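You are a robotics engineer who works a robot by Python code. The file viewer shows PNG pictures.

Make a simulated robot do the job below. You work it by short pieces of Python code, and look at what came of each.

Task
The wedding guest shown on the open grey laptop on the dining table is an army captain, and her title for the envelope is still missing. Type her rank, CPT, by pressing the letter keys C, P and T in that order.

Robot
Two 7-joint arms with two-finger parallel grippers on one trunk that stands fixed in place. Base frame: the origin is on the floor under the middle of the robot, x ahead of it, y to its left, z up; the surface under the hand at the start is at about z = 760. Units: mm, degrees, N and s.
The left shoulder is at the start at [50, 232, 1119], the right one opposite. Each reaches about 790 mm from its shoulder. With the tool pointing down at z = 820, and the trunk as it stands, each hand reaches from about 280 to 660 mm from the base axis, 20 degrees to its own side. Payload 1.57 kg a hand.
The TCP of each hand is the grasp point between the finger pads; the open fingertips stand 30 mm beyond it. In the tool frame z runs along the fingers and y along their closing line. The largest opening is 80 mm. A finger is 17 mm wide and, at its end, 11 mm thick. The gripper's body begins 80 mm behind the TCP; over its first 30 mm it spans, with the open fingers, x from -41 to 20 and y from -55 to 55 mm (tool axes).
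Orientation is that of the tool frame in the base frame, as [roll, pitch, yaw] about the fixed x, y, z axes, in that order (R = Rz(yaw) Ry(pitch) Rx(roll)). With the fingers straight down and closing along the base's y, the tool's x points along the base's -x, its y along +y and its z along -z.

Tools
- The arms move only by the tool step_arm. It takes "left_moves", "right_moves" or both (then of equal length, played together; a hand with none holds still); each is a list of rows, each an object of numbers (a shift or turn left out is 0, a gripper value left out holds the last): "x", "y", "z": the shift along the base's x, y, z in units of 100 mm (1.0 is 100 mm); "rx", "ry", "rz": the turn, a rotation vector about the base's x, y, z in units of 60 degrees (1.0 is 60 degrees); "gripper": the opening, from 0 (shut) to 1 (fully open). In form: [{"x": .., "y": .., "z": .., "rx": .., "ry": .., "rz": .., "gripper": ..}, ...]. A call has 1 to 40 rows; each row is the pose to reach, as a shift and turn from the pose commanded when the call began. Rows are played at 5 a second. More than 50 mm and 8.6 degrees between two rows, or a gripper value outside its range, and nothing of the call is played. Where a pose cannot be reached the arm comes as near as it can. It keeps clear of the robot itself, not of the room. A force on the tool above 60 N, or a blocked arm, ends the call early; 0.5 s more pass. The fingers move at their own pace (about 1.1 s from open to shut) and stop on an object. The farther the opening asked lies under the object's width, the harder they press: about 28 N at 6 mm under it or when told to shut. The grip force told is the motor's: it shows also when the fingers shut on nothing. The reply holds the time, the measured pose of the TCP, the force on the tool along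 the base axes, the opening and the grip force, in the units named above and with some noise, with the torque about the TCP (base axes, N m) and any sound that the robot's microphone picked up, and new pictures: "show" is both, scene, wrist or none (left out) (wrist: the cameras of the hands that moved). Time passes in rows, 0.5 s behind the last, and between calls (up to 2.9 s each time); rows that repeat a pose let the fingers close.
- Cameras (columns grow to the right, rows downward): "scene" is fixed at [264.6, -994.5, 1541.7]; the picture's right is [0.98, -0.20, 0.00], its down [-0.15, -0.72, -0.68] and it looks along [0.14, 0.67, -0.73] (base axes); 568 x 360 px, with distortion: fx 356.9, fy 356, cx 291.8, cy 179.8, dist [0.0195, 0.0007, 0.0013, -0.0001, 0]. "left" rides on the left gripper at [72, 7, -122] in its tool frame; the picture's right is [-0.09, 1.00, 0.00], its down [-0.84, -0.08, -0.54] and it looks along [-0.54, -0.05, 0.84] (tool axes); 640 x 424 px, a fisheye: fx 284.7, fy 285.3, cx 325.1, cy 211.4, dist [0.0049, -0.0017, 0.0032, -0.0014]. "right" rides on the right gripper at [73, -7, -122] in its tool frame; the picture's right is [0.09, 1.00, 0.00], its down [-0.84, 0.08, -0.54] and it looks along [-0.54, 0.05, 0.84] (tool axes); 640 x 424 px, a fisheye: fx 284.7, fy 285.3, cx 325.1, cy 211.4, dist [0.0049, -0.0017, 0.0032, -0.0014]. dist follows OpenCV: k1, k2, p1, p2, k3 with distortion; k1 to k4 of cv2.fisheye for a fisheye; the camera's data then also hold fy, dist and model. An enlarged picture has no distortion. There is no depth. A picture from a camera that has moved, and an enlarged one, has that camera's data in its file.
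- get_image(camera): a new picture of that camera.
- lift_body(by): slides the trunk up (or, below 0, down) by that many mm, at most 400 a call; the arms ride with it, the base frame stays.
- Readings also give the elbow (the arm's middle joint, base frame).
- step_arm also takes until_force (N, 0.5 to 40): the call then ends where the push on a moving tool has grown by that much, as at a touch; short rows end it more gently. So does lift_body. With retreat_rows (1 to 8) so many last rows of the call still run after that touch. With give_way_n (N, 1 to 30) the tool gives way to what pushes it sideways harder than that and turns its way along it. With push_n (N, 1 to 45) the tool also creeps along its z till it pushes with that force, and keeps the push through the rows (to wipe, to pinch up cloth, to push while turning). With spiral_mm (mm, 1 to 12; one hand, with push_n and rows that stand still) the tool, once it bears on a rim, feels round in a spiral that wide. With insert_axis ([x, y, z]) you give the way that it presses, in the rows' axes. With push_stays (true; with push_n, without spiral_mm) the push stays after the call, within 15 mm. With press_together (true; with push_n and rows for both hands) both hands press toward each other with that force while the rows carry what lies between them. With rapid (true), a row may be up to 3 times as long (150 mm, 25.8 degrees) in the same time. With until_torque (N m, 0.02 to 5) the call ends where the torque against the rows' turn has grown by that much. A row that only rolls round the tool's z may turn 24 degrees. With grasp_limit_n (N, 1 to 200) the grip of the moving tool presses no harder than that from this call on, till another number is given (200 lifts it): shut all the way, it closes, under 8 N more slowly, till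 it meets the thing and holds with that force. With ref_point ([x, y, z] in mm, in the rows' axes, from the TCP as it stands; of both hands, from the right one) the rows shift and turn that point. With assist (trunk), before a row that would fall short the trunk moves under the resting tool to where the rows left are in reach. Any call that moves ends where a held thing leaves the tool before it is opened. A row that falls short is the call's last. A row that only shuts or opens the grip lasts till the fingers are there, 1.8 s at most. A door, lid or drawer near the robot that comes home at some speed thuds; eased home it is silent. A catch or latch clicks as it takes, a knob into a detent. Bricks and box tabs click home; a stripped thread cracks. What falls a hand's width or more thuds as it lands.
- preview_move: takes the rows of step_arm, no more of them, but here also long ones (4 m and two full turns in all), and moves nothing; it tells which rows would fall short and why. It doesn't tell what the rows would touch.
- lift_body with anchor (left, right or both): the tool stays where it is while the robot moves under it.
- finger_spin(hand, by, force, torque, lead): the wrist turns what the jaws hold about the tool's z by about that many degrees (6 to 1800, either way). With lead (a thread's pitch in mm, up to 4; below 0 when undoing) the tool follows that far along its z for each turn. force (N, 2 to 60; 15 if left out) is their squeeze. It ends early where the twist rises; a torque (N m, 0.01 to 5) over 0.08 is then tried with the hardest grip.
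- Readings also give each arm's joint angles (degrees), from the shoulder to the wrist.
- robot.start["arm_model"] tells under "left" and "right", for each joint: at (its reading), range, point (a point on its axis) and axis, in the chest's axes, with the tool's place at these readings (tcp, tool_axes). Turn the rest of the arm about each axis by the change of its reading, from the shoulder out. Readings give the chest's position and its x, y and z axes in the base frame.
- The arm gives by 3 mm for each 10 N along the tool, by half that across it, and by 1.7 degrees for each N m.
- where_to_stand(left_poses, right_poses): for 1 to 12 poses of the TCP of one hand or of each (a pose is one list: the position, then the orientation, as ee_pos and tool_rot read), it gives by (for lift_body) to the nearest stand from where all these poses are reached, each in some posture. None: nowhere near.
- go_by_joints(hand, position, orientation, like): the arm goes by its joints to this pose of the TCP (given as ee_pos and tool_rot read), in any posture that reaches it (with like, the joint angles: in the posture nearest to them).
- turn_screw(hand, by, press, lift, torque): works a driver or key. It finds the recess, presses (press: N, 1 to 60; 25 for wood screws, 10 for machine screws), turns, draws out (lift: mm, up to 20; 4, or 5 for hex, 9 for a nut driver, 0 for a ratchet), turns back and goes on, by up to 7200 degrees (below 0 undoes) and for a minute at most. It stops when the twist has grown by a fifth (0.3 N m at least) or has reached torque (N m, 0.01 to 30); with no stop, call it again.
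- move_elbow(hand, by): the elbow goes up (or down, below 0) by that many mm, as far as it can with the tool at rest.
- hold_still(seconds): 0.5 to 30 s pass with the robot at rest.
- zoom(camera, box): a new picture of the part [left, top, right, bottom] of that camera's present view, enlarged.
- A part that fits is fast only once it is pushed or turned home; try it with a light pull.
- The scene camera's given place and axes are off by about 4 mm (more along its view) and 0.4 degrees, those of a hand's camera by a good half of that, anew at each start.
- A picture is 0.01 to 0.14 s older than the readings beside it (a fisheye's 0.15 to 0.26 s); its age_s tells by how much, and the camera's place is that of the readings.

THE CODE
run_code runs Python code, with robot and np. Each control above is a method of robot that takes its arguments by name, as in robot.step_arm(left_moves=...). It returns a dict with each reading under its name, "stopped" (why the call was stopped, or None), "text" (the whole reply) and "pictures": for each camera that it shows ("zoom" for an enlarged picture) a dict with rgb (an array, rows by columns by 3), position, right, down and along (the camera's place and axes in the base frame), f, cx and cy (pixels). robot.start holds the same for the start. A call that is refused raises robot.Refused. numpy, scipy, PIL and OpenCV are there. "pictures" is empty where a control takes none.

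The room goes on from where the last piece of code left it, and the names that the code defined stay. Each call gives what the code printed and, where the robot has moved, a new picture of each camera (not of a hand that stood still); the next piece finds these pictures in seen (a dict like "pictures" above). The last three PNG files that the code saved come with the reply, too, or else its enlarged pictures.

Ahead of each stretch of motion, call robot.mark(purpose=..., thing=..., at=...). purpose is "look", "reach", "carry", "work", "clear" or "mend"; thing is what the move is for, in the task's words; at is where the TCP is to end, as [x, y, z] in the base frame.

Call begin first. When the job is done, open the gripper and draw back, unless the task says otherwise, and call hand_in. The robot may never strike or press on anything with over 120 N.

Request:
begin()

```text
The code runs in /workdir/runs/start0.
t: 0.0
left_ee_pos: [473.1, -36.5, 1074.1]
left_tool_rot: [-180.0, -0.1, -180.0]
left_ft_force: [0.3, -0.1, -0.4]
left_wrist_torque: [0.02, 0.02, 0.0]
left_width: 80.2
left_gripper_force: 0.0
left_joint angles: [98.8, -4.8, -66.8, 57.7, 85.5, -113.6, 63.4]
left_elbow: [338.2, 187.6, 1172.3]
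right_ee_pos: [161.7, -569.1, 981.1]
right_tool_rot: [179.9, 0.0, -180.0]
right_ft_force: [-0.1, 0.3, 0.5]
right_wrist_torque: [0.0, -0.02, -0.02]
right_width: 79.8
right_gripper_force: 0.1
right_joint angles: [108.8, 15.1, 83.7, 110.6, 72.5, 84.7, 54.1]
right_elbow: [312.1, -327.9, 1209.6]
trunk travel left (down, up): [-288.0, 155.0]
chest position: [0.2, -0.1, 1119.8]
chest axes: [[1.0, -0.0002, 0.0], [0.0002, 1.0, 0.0], [0.0, 0.0, 1.0]]
at 0 s; pictures: scene, right, left
```

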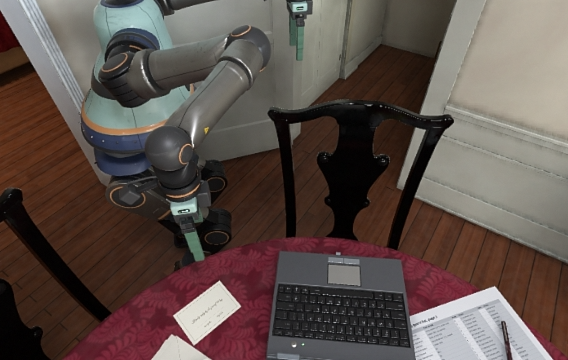

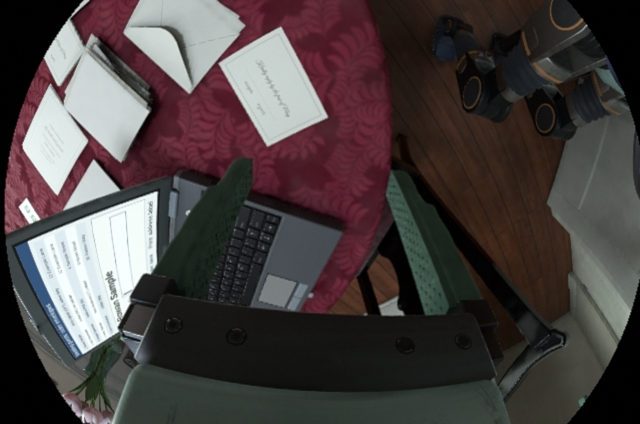

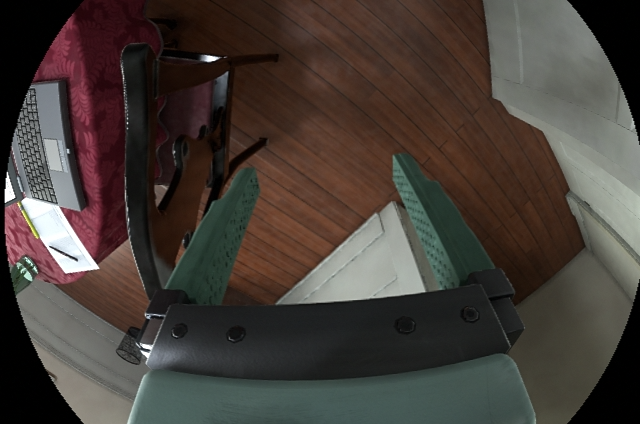

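```python
from PIL import Image
print(robot.start.keys())
for k,v in robot.start['pictures'].items():
    print(k,{a:b for a,b in v.items() if a!='rgb'})
z=robot.zoom(camera='scene',box=[260,245,420,360]); zs=z['pictures']['zoom']; print({a:b for a,b in zs.items() if a!='rgb'}, zs['rgb'].shape)
z=robot.zoom(camera='right',box=[0,160,200,380]); zr=z['pictures']['zoom']
z=robot.zoom(camera='right',box=[180,170,360,320]); zr2=z['pictures']['zoom']
print(robot.start['arm_model'])
```

```text
dict_keys(['stopped', 'text', 't', 'left_ee_pos', 'left_tool_rot', 'left_ft_force', 'left_wrist_torque', 'left_width', 'left_gripper_force', 'left_joint angles', 'left_elbow', 'right_ee_pos', 'right_tool_rot', 'right_ft_force', 'right_wrist_torque', 'right_width', 'right_gripper_force', 'right_joint angles', 'right_elbow', 'trunk travel left (down, up)', 'chest position', 'chest axes', 'pictures', 'arm_model'])
scene {'position': array([ 264.6, -994.5, 1541.7]), 'right': array([ 0.9792, -0.203 ,  0.    ]), 'down': array([-0.1484, -0.7157, -0.6824]), 'along': array([ 0.1385,  0.6682, -0.7309]), 'f': 356.9, 'cx': 291.8, 'cy': 179.8, 'fy': 356.0, 'dist': array([ 0.0195,  0.0007,  0.0013, -0.0001,  0.    ]), 'model': 'radial', 'age_s': 0.073}
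right {'position': array([  89.9, -576.6, 1102.6]), 'right': array([-9.210e-02,  9.958e-01,  8.000e-04]), 'down': array([0.8376, 0.0771, 0.5408]), 'along': array([ 0.5384,  0.0506, -0.8412]), 'f': 284.7, 'cx': 325.1, 'cy': 211.4, 'fy': 285.3, 'dist': array([ 0.0049, -0.0017,  0.0032, -0.0014]), 'model': 'fisheye', 'age_s': 0.237}
left {'position': array([ 400.4,  -27. , 1196. ]), 'right': array([ 0.0939,  0.9956, -0.0011]), 'down': array([ 0.8362, -0.0782,  0.5429]), 'along': array([ 0.5405, -0.052 , -0.8398]), 'f': 284.7, 'cx': 325.1, 'cy': 211.4, 'fy': 285.3, 'dist': array([ 0.0049, -0.0017,  0.0032, -0.0014]), 'model': 'fisheye', 'age_s': 0.185}
{'position': array([ 264.6, -994.5, 1541.7]), 'right': array([ 0.9792, -0.203 ,  0.    ]), 'down': array([-0.1484, -0.7157, -0.6824]), 'along': array([ 0.1385,  0.6682, -0.7309]), 'f': 1115.4, 'cx': 134.0, 'cy': -203.4, 'age_s': 0.073} (357, 568, 3)
{'left': {'at': [98.81, -4.75, -66.84, 57.69, 85.5, -113.61, 63.36], 'range': [[-66.0, 170.0], [-23.0, 147.0], [-147.0, 147.0], [2.0, 144.0], [-164.0, 164.0], [-115.0, 115.0], [-172.0, 172.0]], 'point': [[50.0, 167.7, 0.0], [50.0, 232.1, 0.0], [137.0, 224.8, 13.5], [337.3, 189.4, 52.5], [393.0, 123.1, 87.6], [472.8, -35.6, 165.1], [472.7, -35.6, 110.1]], 'axis': [[0.0, -1.0, 0.0], [-0.1532, 0.0, 0.9882], [-0.9848, 0.0829, -0.1527], [0.1087, -0.3919, -0.9136], [-0.4118, 0.8187, -0.4002], [-0.8934, -0.4492, 0.0005], [0.0006, 0.0, 1.0]], 'slides': [False, False, False, False, False, False, False], 'tcp': [472.7, -35.6, -44.9], 'tool_axes': [[-1.0, -0.0009, 0.0006], [-0.0009, 1.0, 0.0], [-0.0006, 0.0, -1.0]]}, 'right': {'at': [108.85, 15.1, 83.74, 110.63, 72.54, 84.74, 54.08], 'range': [[-66.0, 170.0], [-23.0, 147.0], [-147.0, 147.0], [2.0, 144.0], [-164.0, 164.0], [-115.0, 115.0], [-172.0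, 172.0]], 'point': [[50.0, -167.7, 0.0], [50.0, -232.1, 0.0], [130.7, -255.1, 27.6], [313.5, -328.0, 92.2], [275.3, -413.2, 89.9], [162.1, -569.4, 72.1], [162.1, -569.5, 17.1]], 'axis': [[0.0, -1.0, 0.0], [0.3231, 0.0, -0.9464], [0.9137, -0.2604, 0.3119], [0.2943, -0.1052, -0.9499], [-0.5842, -0.8064, -0.0917], [0.8098, -0.5867, 0.0], [0.0, -0.0001, -1.0]], 'slides': [False, False, False, False, False, False, False], 'tcp': [162.1, -569.5, -137.9], 'tool_axes': [[-1.0, 0.0, 0.0], [0.0, 1.0, -0.0001], [0.0, -0.0001, -1.0]]}}
at 0 s; pictures: 002_zoom.png, 003_zoom.png, 004_zoom.png
```

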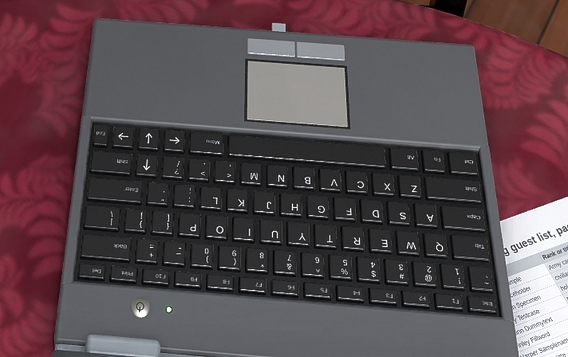

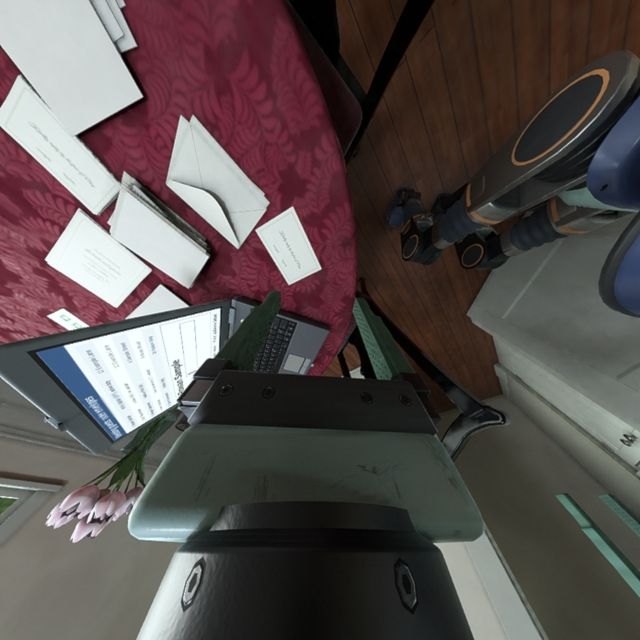

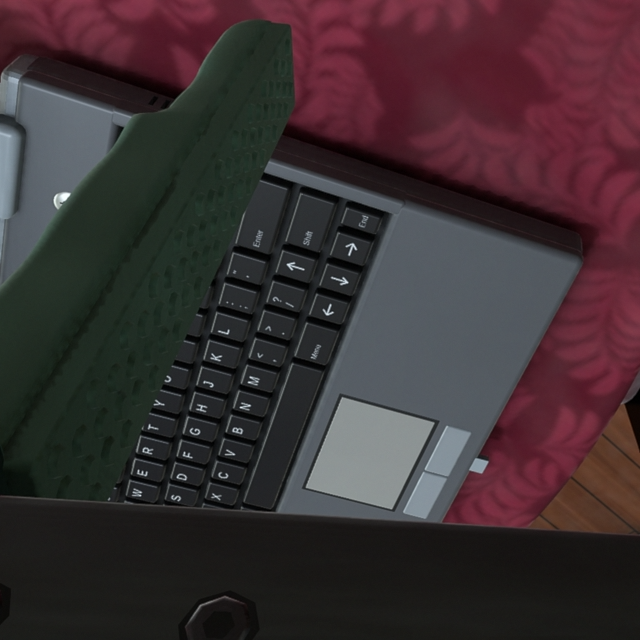

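```python
def cd(p): return {a:b for a,b in p.items() if a!='rgb'}
print(cd(zr)); print(cd(zr2))
zA=robot.zoom(camera='scene',box=[268,275,348,345])['pictures']['zoom']
zB=robot.zoom(camera='scene',box=[335,280,415,350])['pictures']['zoom']
zC=robot.zoom(camera='right',box=[50,190,170,330])['pictures']['zoom']
for p in (zA,zB,zC): print(cd(p),p['rgb'].shape)
def up(p,name,s=2):
    im=Image.fromarray(p['rgb']); im.resize((im.width*s,im.height*s),Image.LANCZOS).save(name)
up(zA,'a.png',3);up(zB,'b.png',3);up(zC,'c.png',2)
```

```text
{'position': array([  89.9, -576.6, 1102.6]), 'right': array([-9.210e-02,  9.958e-01,  8.000e-04]), 'down': array([0.8376, 0.0771, 0.5408]), 'along': array([ 0.5384,  0.0506, -0.8412]), 'f': 149.2, 'cx': 319.8, 'cy': 319.8, 'age_s': 0.237}
{'position': array([  89.9, -576.6, 1102.6]), 'right': array([-9.210e-02,  9.958e-01,  8.000e-04]), 'down': array([0.8376, 0.0771, 0.5408]), 'along': array([ 0.5384,  0.0506, -0.8412]), 'f': 889.3, 'cx': 524.7, 'cy': 195.2, 'age_s': 0.237}
{'position': array([ 264.6, -994.5, 1541.7]), 'right': array([ 0.9792, -0.203 ,  0.    ]), 'down': array([-0.1484, -0.7157, -0.6824]), 'along': array([ 0.1385,  0.6682, -0.7309]), 'f': 1836.7, 'cx': 200.6, 'cy': -490.1, 'age_s': 0.073} (357, 568, 3)
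{'position': array([ 264.6, -994.5, 1541.7]), 'right': array([ 0.9792, -0.203 ,  0.    ]), 'down': array([-0.1484, -0.7157, -0.6824]), 'along': array([ 0.1385,  0.6682, -0.7309]), 'f': 1832.5, 'cx': -141.3, 'cy': -513.1, 'age_s': 0.073} (357, 568, 3)
{'position': array([  89.9, -576.6, 1102.6]), 'right': array([-9.210e-02,  9.958e-01,  8.000e-04]), 'down': array([0.8376, 0.0771, 0.5408]), 'along': array([ 0.5384,  0.0506, -0.8412]), 'f': 652.5, 'cx': 1035.3, 'cy': 133.5, 'age_s': 0.237} (640, 640, 3)
at 0 s; pictures: a.png, b.png, c.png
```

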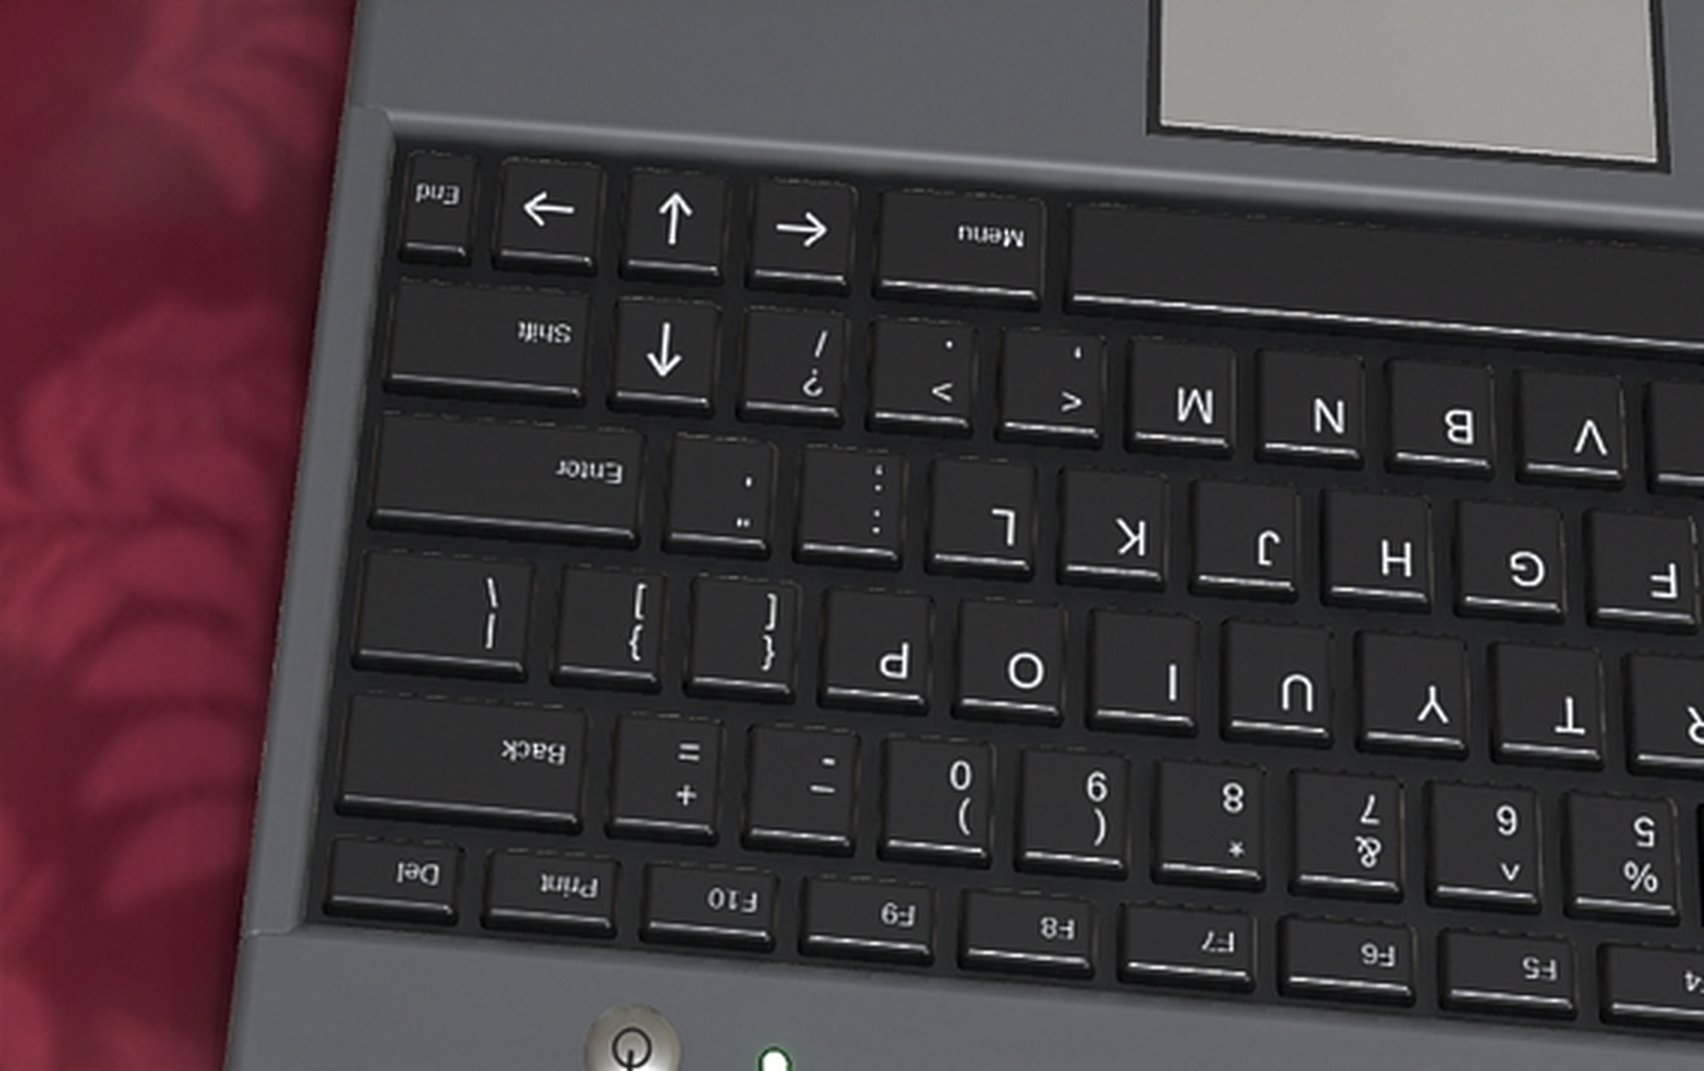

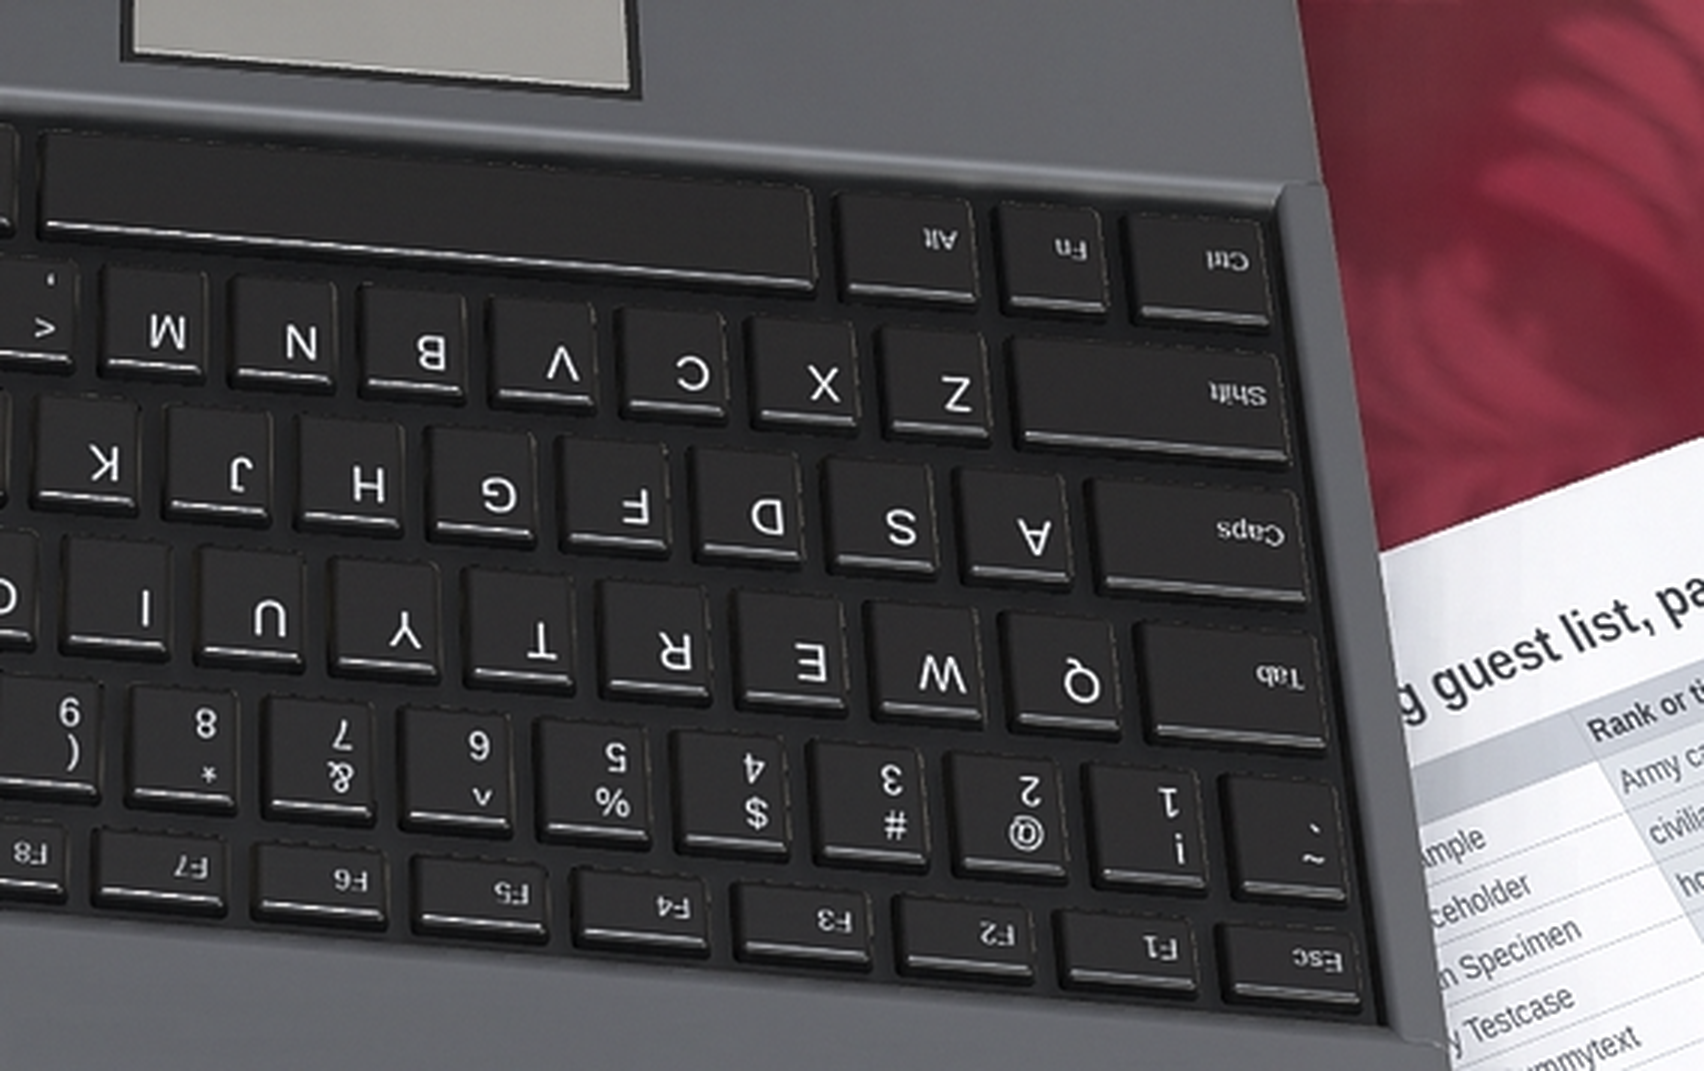

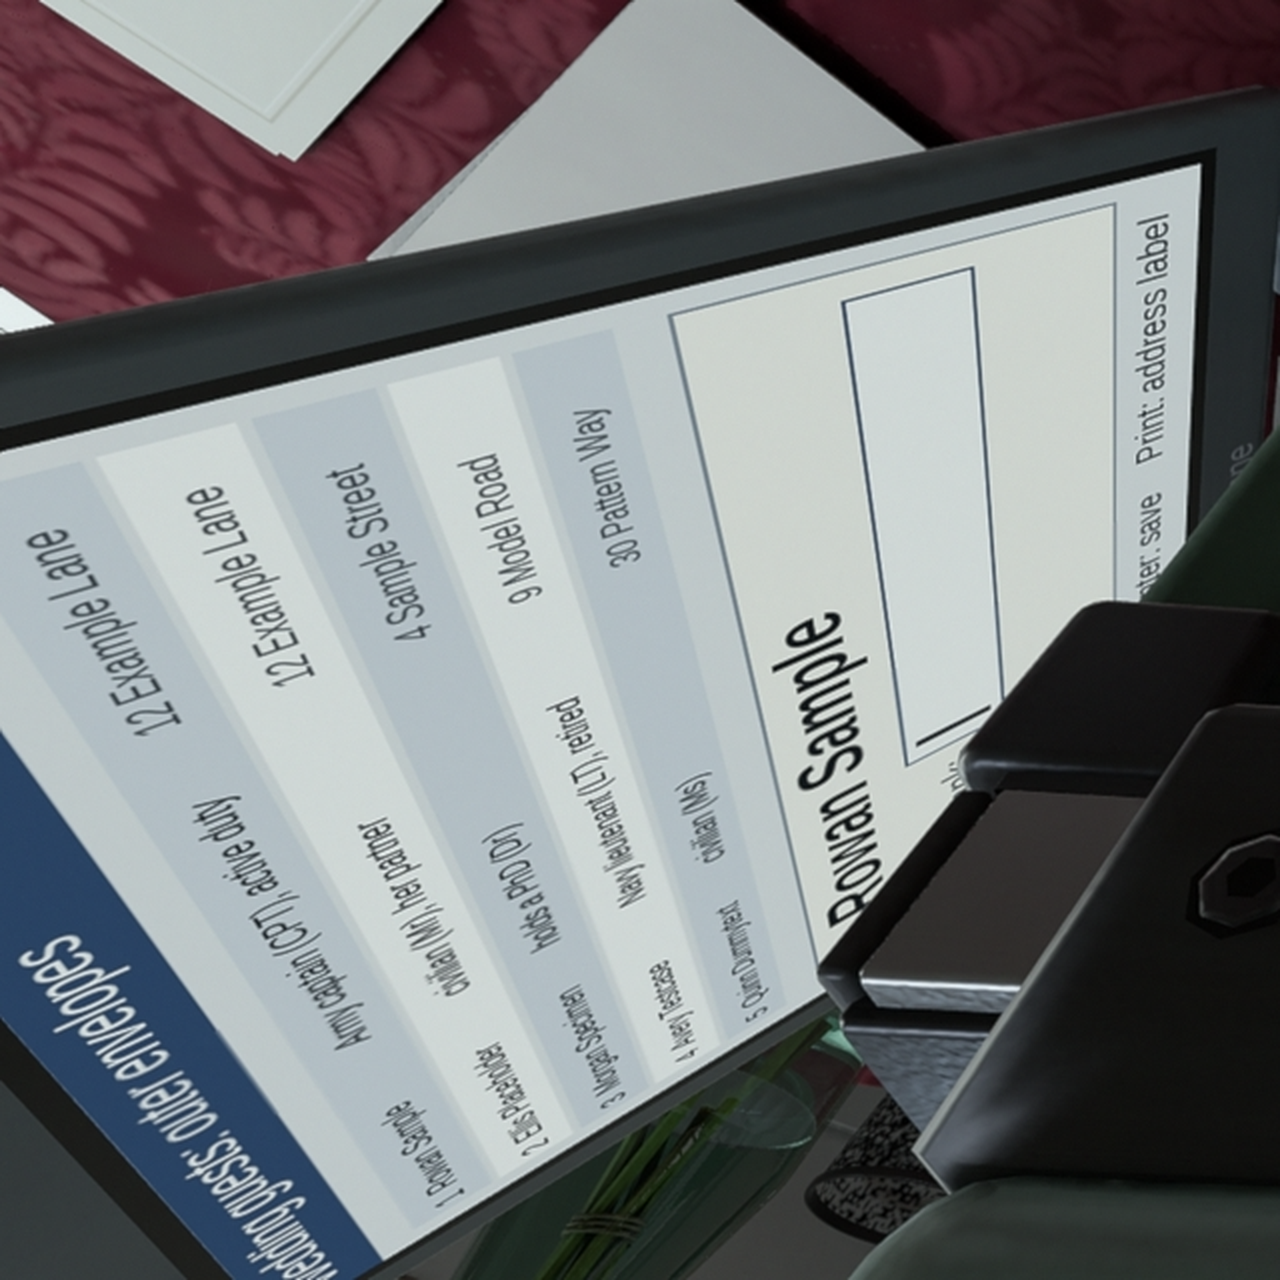

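```python
zD=robot.zoom(camera='right',box=[205,200,305,305])['pictures']['zoom']
print(cd(zD)); up(zD,'a.png',2)
zE=robot.zoom(camera='left',box=[15,75,90,215])['pictures']['zoom']
print(cd(zE)); up(zE,'b.png',2)
g=robot.get_image(camera='right')['pictures']['right']; up(g,'c.png',2); R0=g
```

```text
{'position': array([  89.9, -576.6, 1102.6]), 'right': array([-9.210e-02,  9.958e-01,  8.000e-04]), 'down': array([0.8376, 0.0771, 0.5408]), 'along': array([ 0.5384,  0.0506, -0.8412]), 'f': 1579.2, 'cx': 744.2, 'cy': 67.3, 'age_s': 0.237}
{'position': array([ 400.4,  -27. , 1196. ]), 'right': array([ 0.0939,  0.9956, -0.0011]), 'down': array([ 0.8362, -0.0782,  0.5429]), 'along': array([ 0.5405, -0.052 , -0.8398]), 'f': 295.5, 'cx': 633.4, 'cy': 633.4, 'age_s': 0.185}
at 0 s; pictures: a.png, b.png, c.png
```

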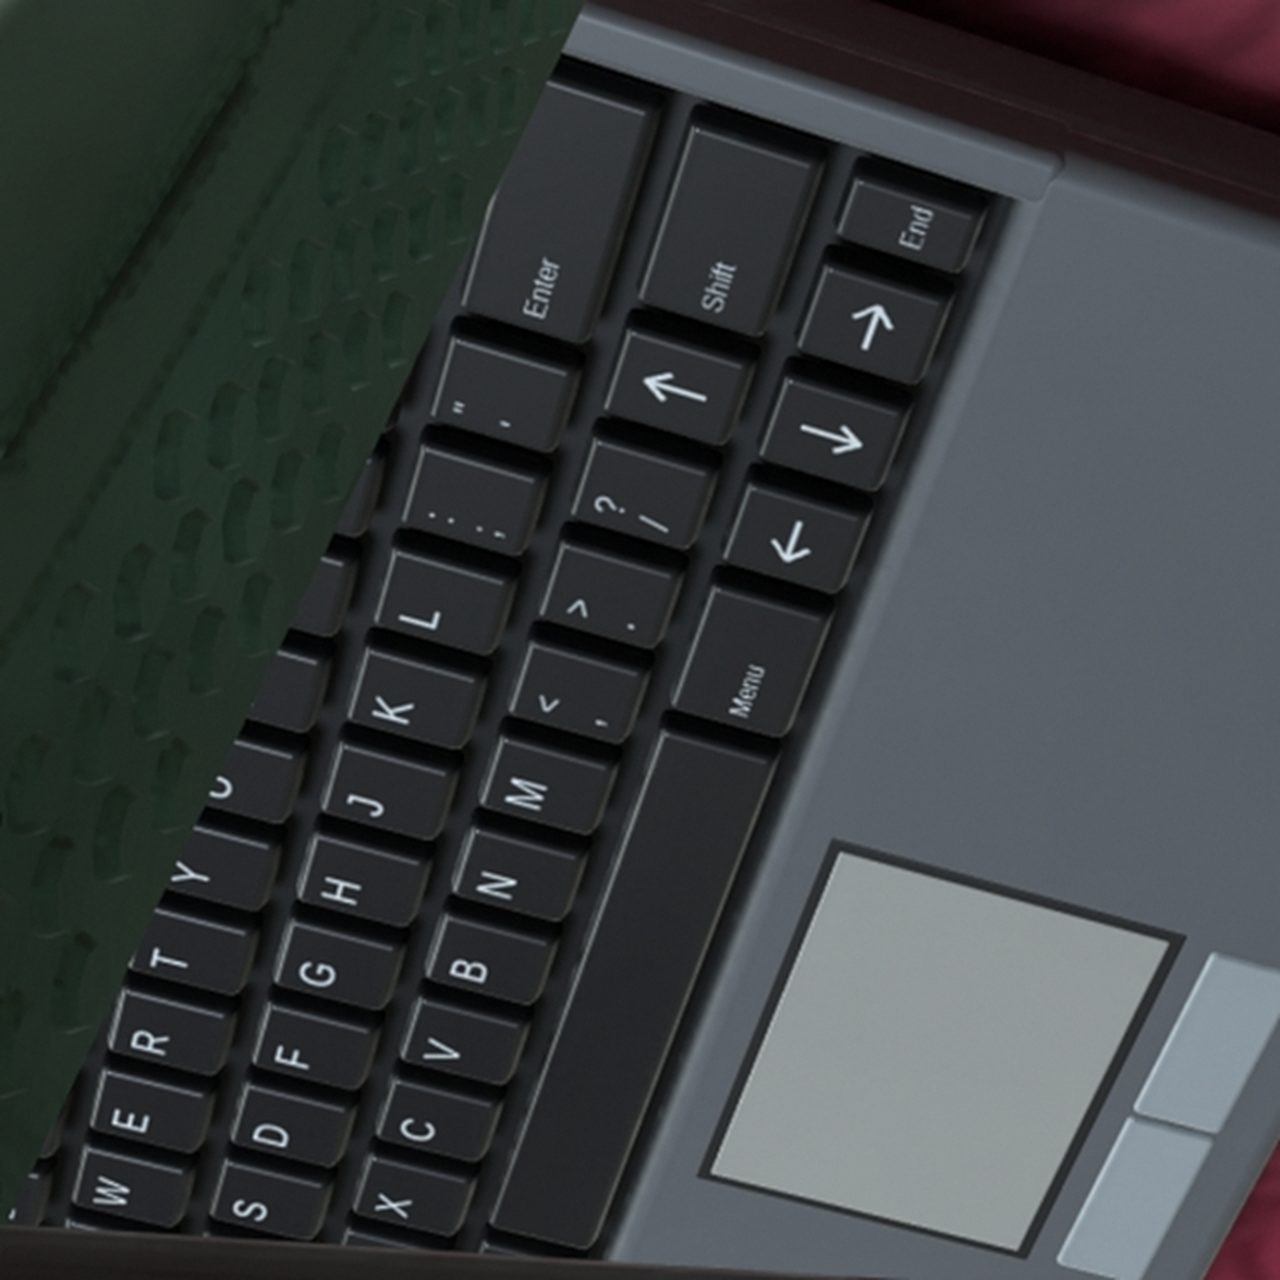

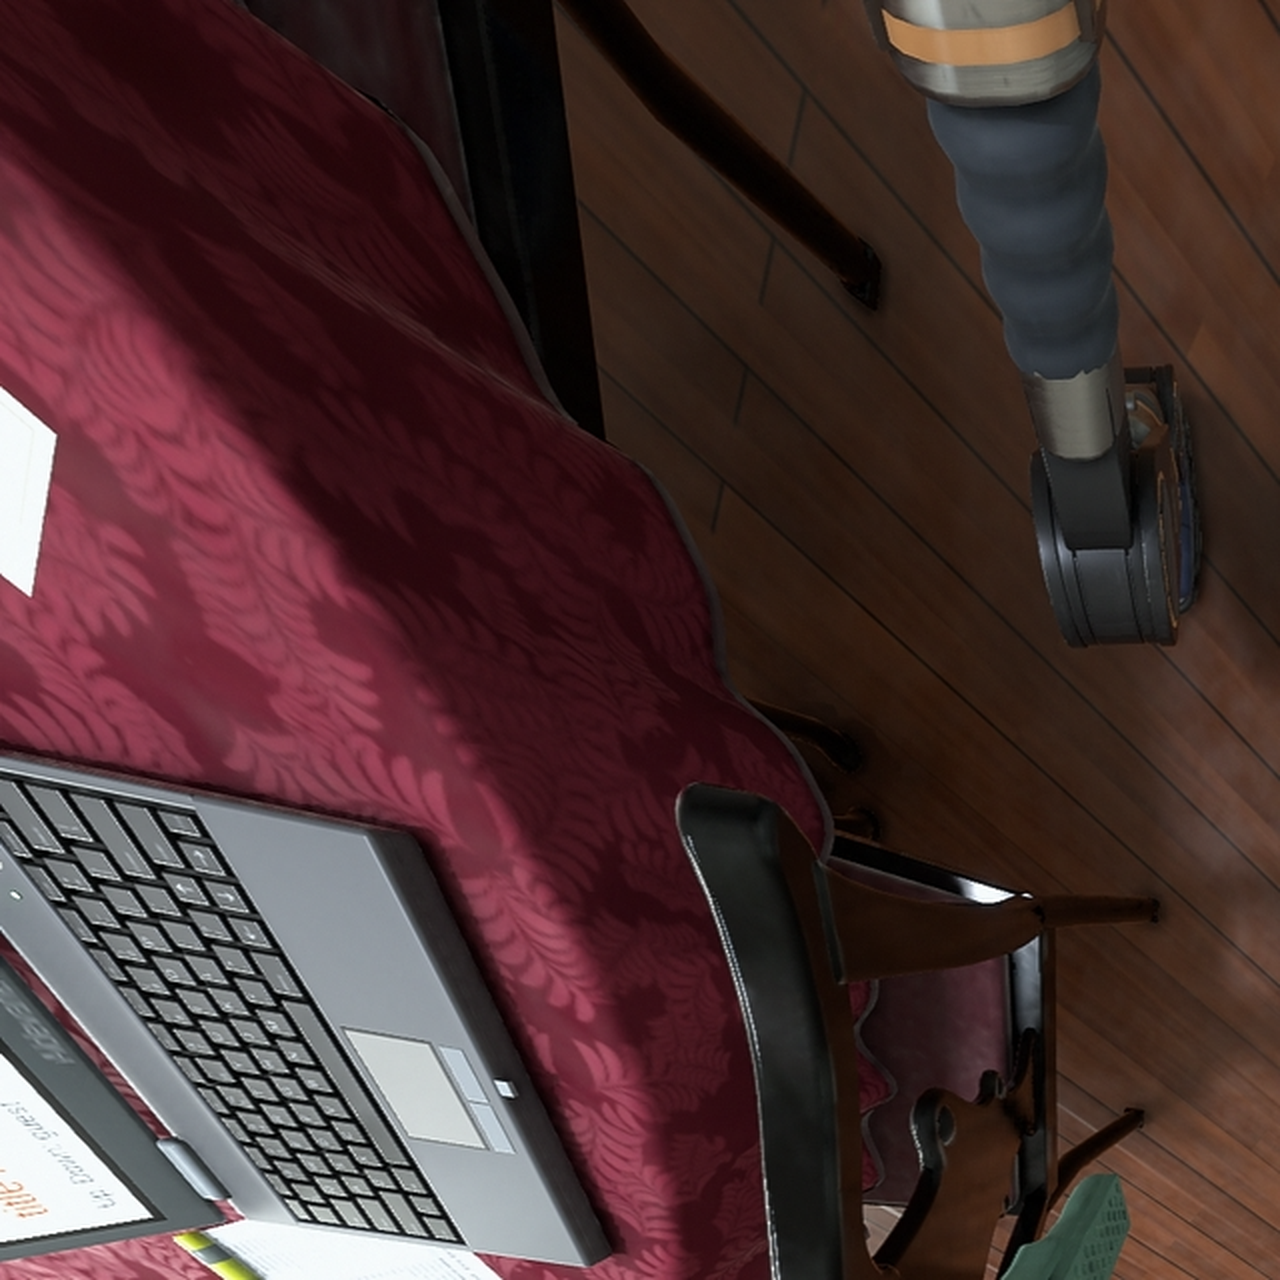

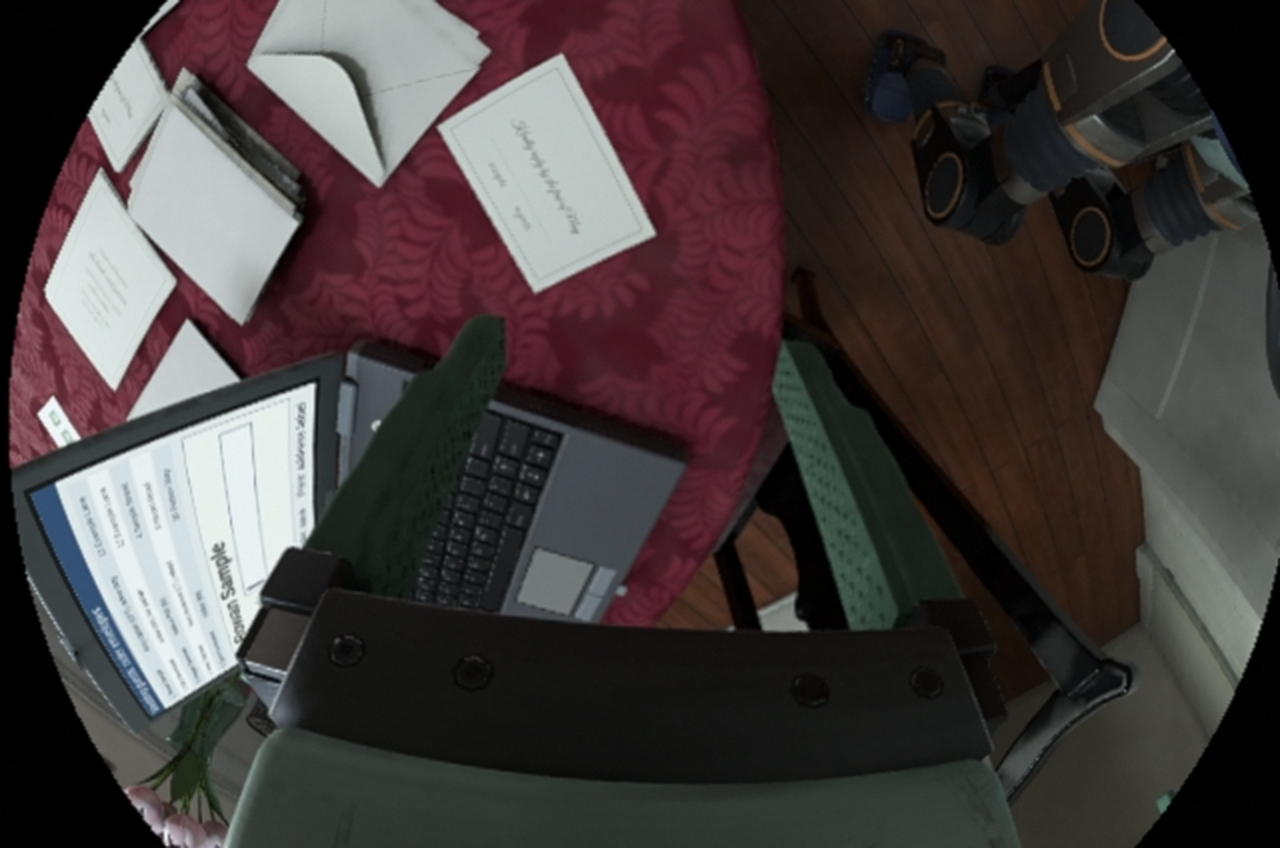

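```python
import cv2
from scipy.spatial.transform import Rotation as Rot
np.set_printoptions(precision=2,suppress=True)
def ray(p,u,v,s=1):
    u=(u+0.5)/s-0.5; v=(v+0.5)/s-0.5
    K=np.array([[p['f'],0,p['cx']],[0,p.get('fy',p['f']),p['cy']],[0,0,1.]])
    pt=np.array([[[u,v]]],float)
    if p.get('model')=='fisheye': x,y=cv2.fisheye.undistortPoints(pt,K,np.array(p['dist']))[0,0]
    elif p.get('model')=='radial': x,y=cv2.undistortPoints(pt,K,np.array(p['dist']))[0,0]
    else: x,y=(u-p['cx'])/p['f'],(v-p['cy'])/p['f']
    d=x*p['right']+y*p['down']+p['along']
    return np.array(p['position']),d/np.linalg.norm(d)
def tri(*rays):
    A=np.zeros((3,3));b=np.zeros(3)
    for o,d in rays:
        M=np.eye(3)-np.outer(d,d);A+=M;b+=M@o
    X=np.linalg.solve(A,b)
    return X,[round(float(np.linalg.norm(np.cross(X-o,d))),2) for o,d in rays]
def onz(r,z): o,d=r; return o+d*(z-o[2])/d[2]
LD={'M':(526,794),'N':(496,885),'B':(468,970),'V':(442,1050),'C':(418,1129),'X':(393,1204),'L':(419,618),'K':(393,710),'H':(341,889),'G':(317,974),'D':(271,1134),'S':(249,1209),'T':(169,960),'R':(149,1042),'E':(131,1119),'W':(111,1192),'up':(675,388),'down':(832,438),'left':(790,542),'right':(873,326)}
LA={'M':(1195,405),'N':(1329,416),'B':(1460,427),'V':(1590,437),'L':(1003,526),'K':(1131,537),'H':(1396,558),'G':(1527,569),'T':(1569,716),'up':(664,350),'down':(675,218),'left':(802,229),'right':(548,209),'P':(894,661),'O':(1025,670)}
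LB={'M':(167,331),'N':(301,342),'B':(432,353),'V':(563,363),'C':(692,373),'X':(823,383),'K':(104,462),'H':(368,484),'G':(499,494),'D':(767,517),'S':(901,527),'T':(541,641),'R':(675,651),'E':(811,662),'W':(942,674)}
for k in LD:
    rs=[ray(zD,*LD[k],2)]
    rs.append(ray(zB,*LB[k],3) if k in LB else ray(zA,*LA[k],3))
    print(k,*tri(*rs))
print('touchpad')
for a,b,c in [((839,853),(247.5,120.5),(349,1030)),((1170,942),(248,62),(432,1045)),((1021,1251),(345,67.5),(483,1147)),((711,1173),(346.5,126.5),(410,1135))]:
    r1,r2,r3=ray(zD,*a,2),ray(zs,*b),ray(zE,*c,2)
    print(tri(r1,r2),tri(r1,r3),tri(r1,r2,r3))
S0=robot.start['pictures']['scene'];L0=robot.start['pictures']['left']
print('chair',tri(ray(S0,272,111),ray(L0,130,46)),tri(ray(S0,450,118),ray(R0,1120,675,2)))
```

```text
M [ 415.22 -679.06  784.57] [1.74, 1.74]
N [ 433.5  -684.54  784.57] [1.76, 1.76]
B [ 451.32 -689.9   784.54] [1.77, 1.77]
V [ 469.12 -695.12  784.34] [1.87, 1.87]
C [ 486.66 -700.21  784.51] [1.74, 1.74]
X [ 504.3  -705.49  784.62] [1.81, 1.81]
L [ 383.93 -690.81  784.78] [1.82, 1.82]
K [ 401.13 -695.81  784.65] [1.9, 1.9]
H [ 436.54 -706.39  784.54] [1.95, 1.95]
G [ 454.05 -711.55  784.77] [1.91, 1.91]
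D [ 489.72 -722.21  784.69] [1.86, 1.86]
S [ 507.43 -727.46  784.79] [1.94, 1.94]
T [ 453.12 -732.4   784.81] [2.0, 2.0]
R [ 470.65 -737.52  785.  ] [1.99, 1.99]
E [ 488.47 -742.66  784.65] [2.03, 2.03]
W [ 505.4  -747.92  784.81] [2.03, 2.03]
up [ 342.91 -655.42  783.82] [1.78, 1.78]
down [ 348.93 -635.88  783.84] [1.56, 1.56]
left [ 366.62 -641.57  784.15] [1.66, 1.66]
right [ 331.02 -630.5   783.34] [1.59, 1.59]
touchpad
(array([ 423.06, -636.67,  783.57]), [1.09, 1.09]) (array([ 422.86, -637.78,  783.7 ]), [0.82, 0.82]) (array([ 422.94, -636.97,  784.4 ]), [1.35, 0.98, 0.66])
(array([ 436.85, -589.88,  782.97]), [0.68, 0.68]) (array([ 436.58, -590.81,  783.86]), [1.05, 1.05]) (array([ 436.62, -590.4 ,  784.24]), [1.25, 0.54, 0.96])
(array([ 507.17, -610.05,  783.58]), [1.1, 1.1]) (array([ 505.43, -611.36,  785.82]), [1.63, 1.63]) (array([ 505.93, -610.97,  786.15]), [2.06, 1.15, 1.36])
(array([ 491.77, -656.8 ,  784.95]), [1.42, 1.42]) (array([ 492.5 , -658.54,  784.71]), [1.37, 1.37]) (array([ 492.01, -657.16,  785.87]), [1.95, 1.18, 1.36])
chair (array([ 366.89, -200.26,  961.15]), [7.28, 7.28]) (array([ 605.27, -255.86,  967.28]), [222.95, 222.95])
at 0 s; pictures: none, as the robot has not moved
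```

```python
zF=robot.zoom(camera='scene',box=[160,195,230,275])['pictures']['zoom']; up(zF,'a.png',3)
zG=robot.zoom(camera='scene',box=[270,0,330,65])['pictures']['zoom']; up(zG,'b.png',3)
zH=robot.zoom(camera='left',box=[200,130,460,260])['pictures']['zoom']; up(zH,'c.png',2)
for p in (zF,zG,zH): print(cd(p))
```

```text
{'position': array([ 264.6, -994.5, 1541.7]), 'right': array([ 0.98, -0.2 ,  0.  ]), 'down': array([-0.15, -0.72, -0.68]), 'along': array([ 0.14,  0.67, -0.73]), 'f': 1595.3, 'cx': 715.2, 'cy': -67.8, 'age_s': 0.073}
{'position': array([ 264.6, -994.5, 1541.7]), 'right': array([ 0.98, -0.2 ,  0.  ]), 'down': array([-0.15, -0.72, -0.68]), 'along': array([ 0.14,  0.67, -0.73]), 'f': 1970.9, 'cx': 238.7, 'cy': 992.4, 'age_s': 0.073}
{'position': array([ 400.4,  -27. , 1196. ]), 'right': array([ 0.09,  1.  , -0.  ]), 'down': array([ 0.84, -0.08,  0.54]), 'along': array([ 0.54, -0.05, -0.84]), 'f': 632.5, 'cx': 305.9, 'cy': 361.5, 'age_s': 0.185}
at 0 s; pictures: a.png, b.png, c.png
```

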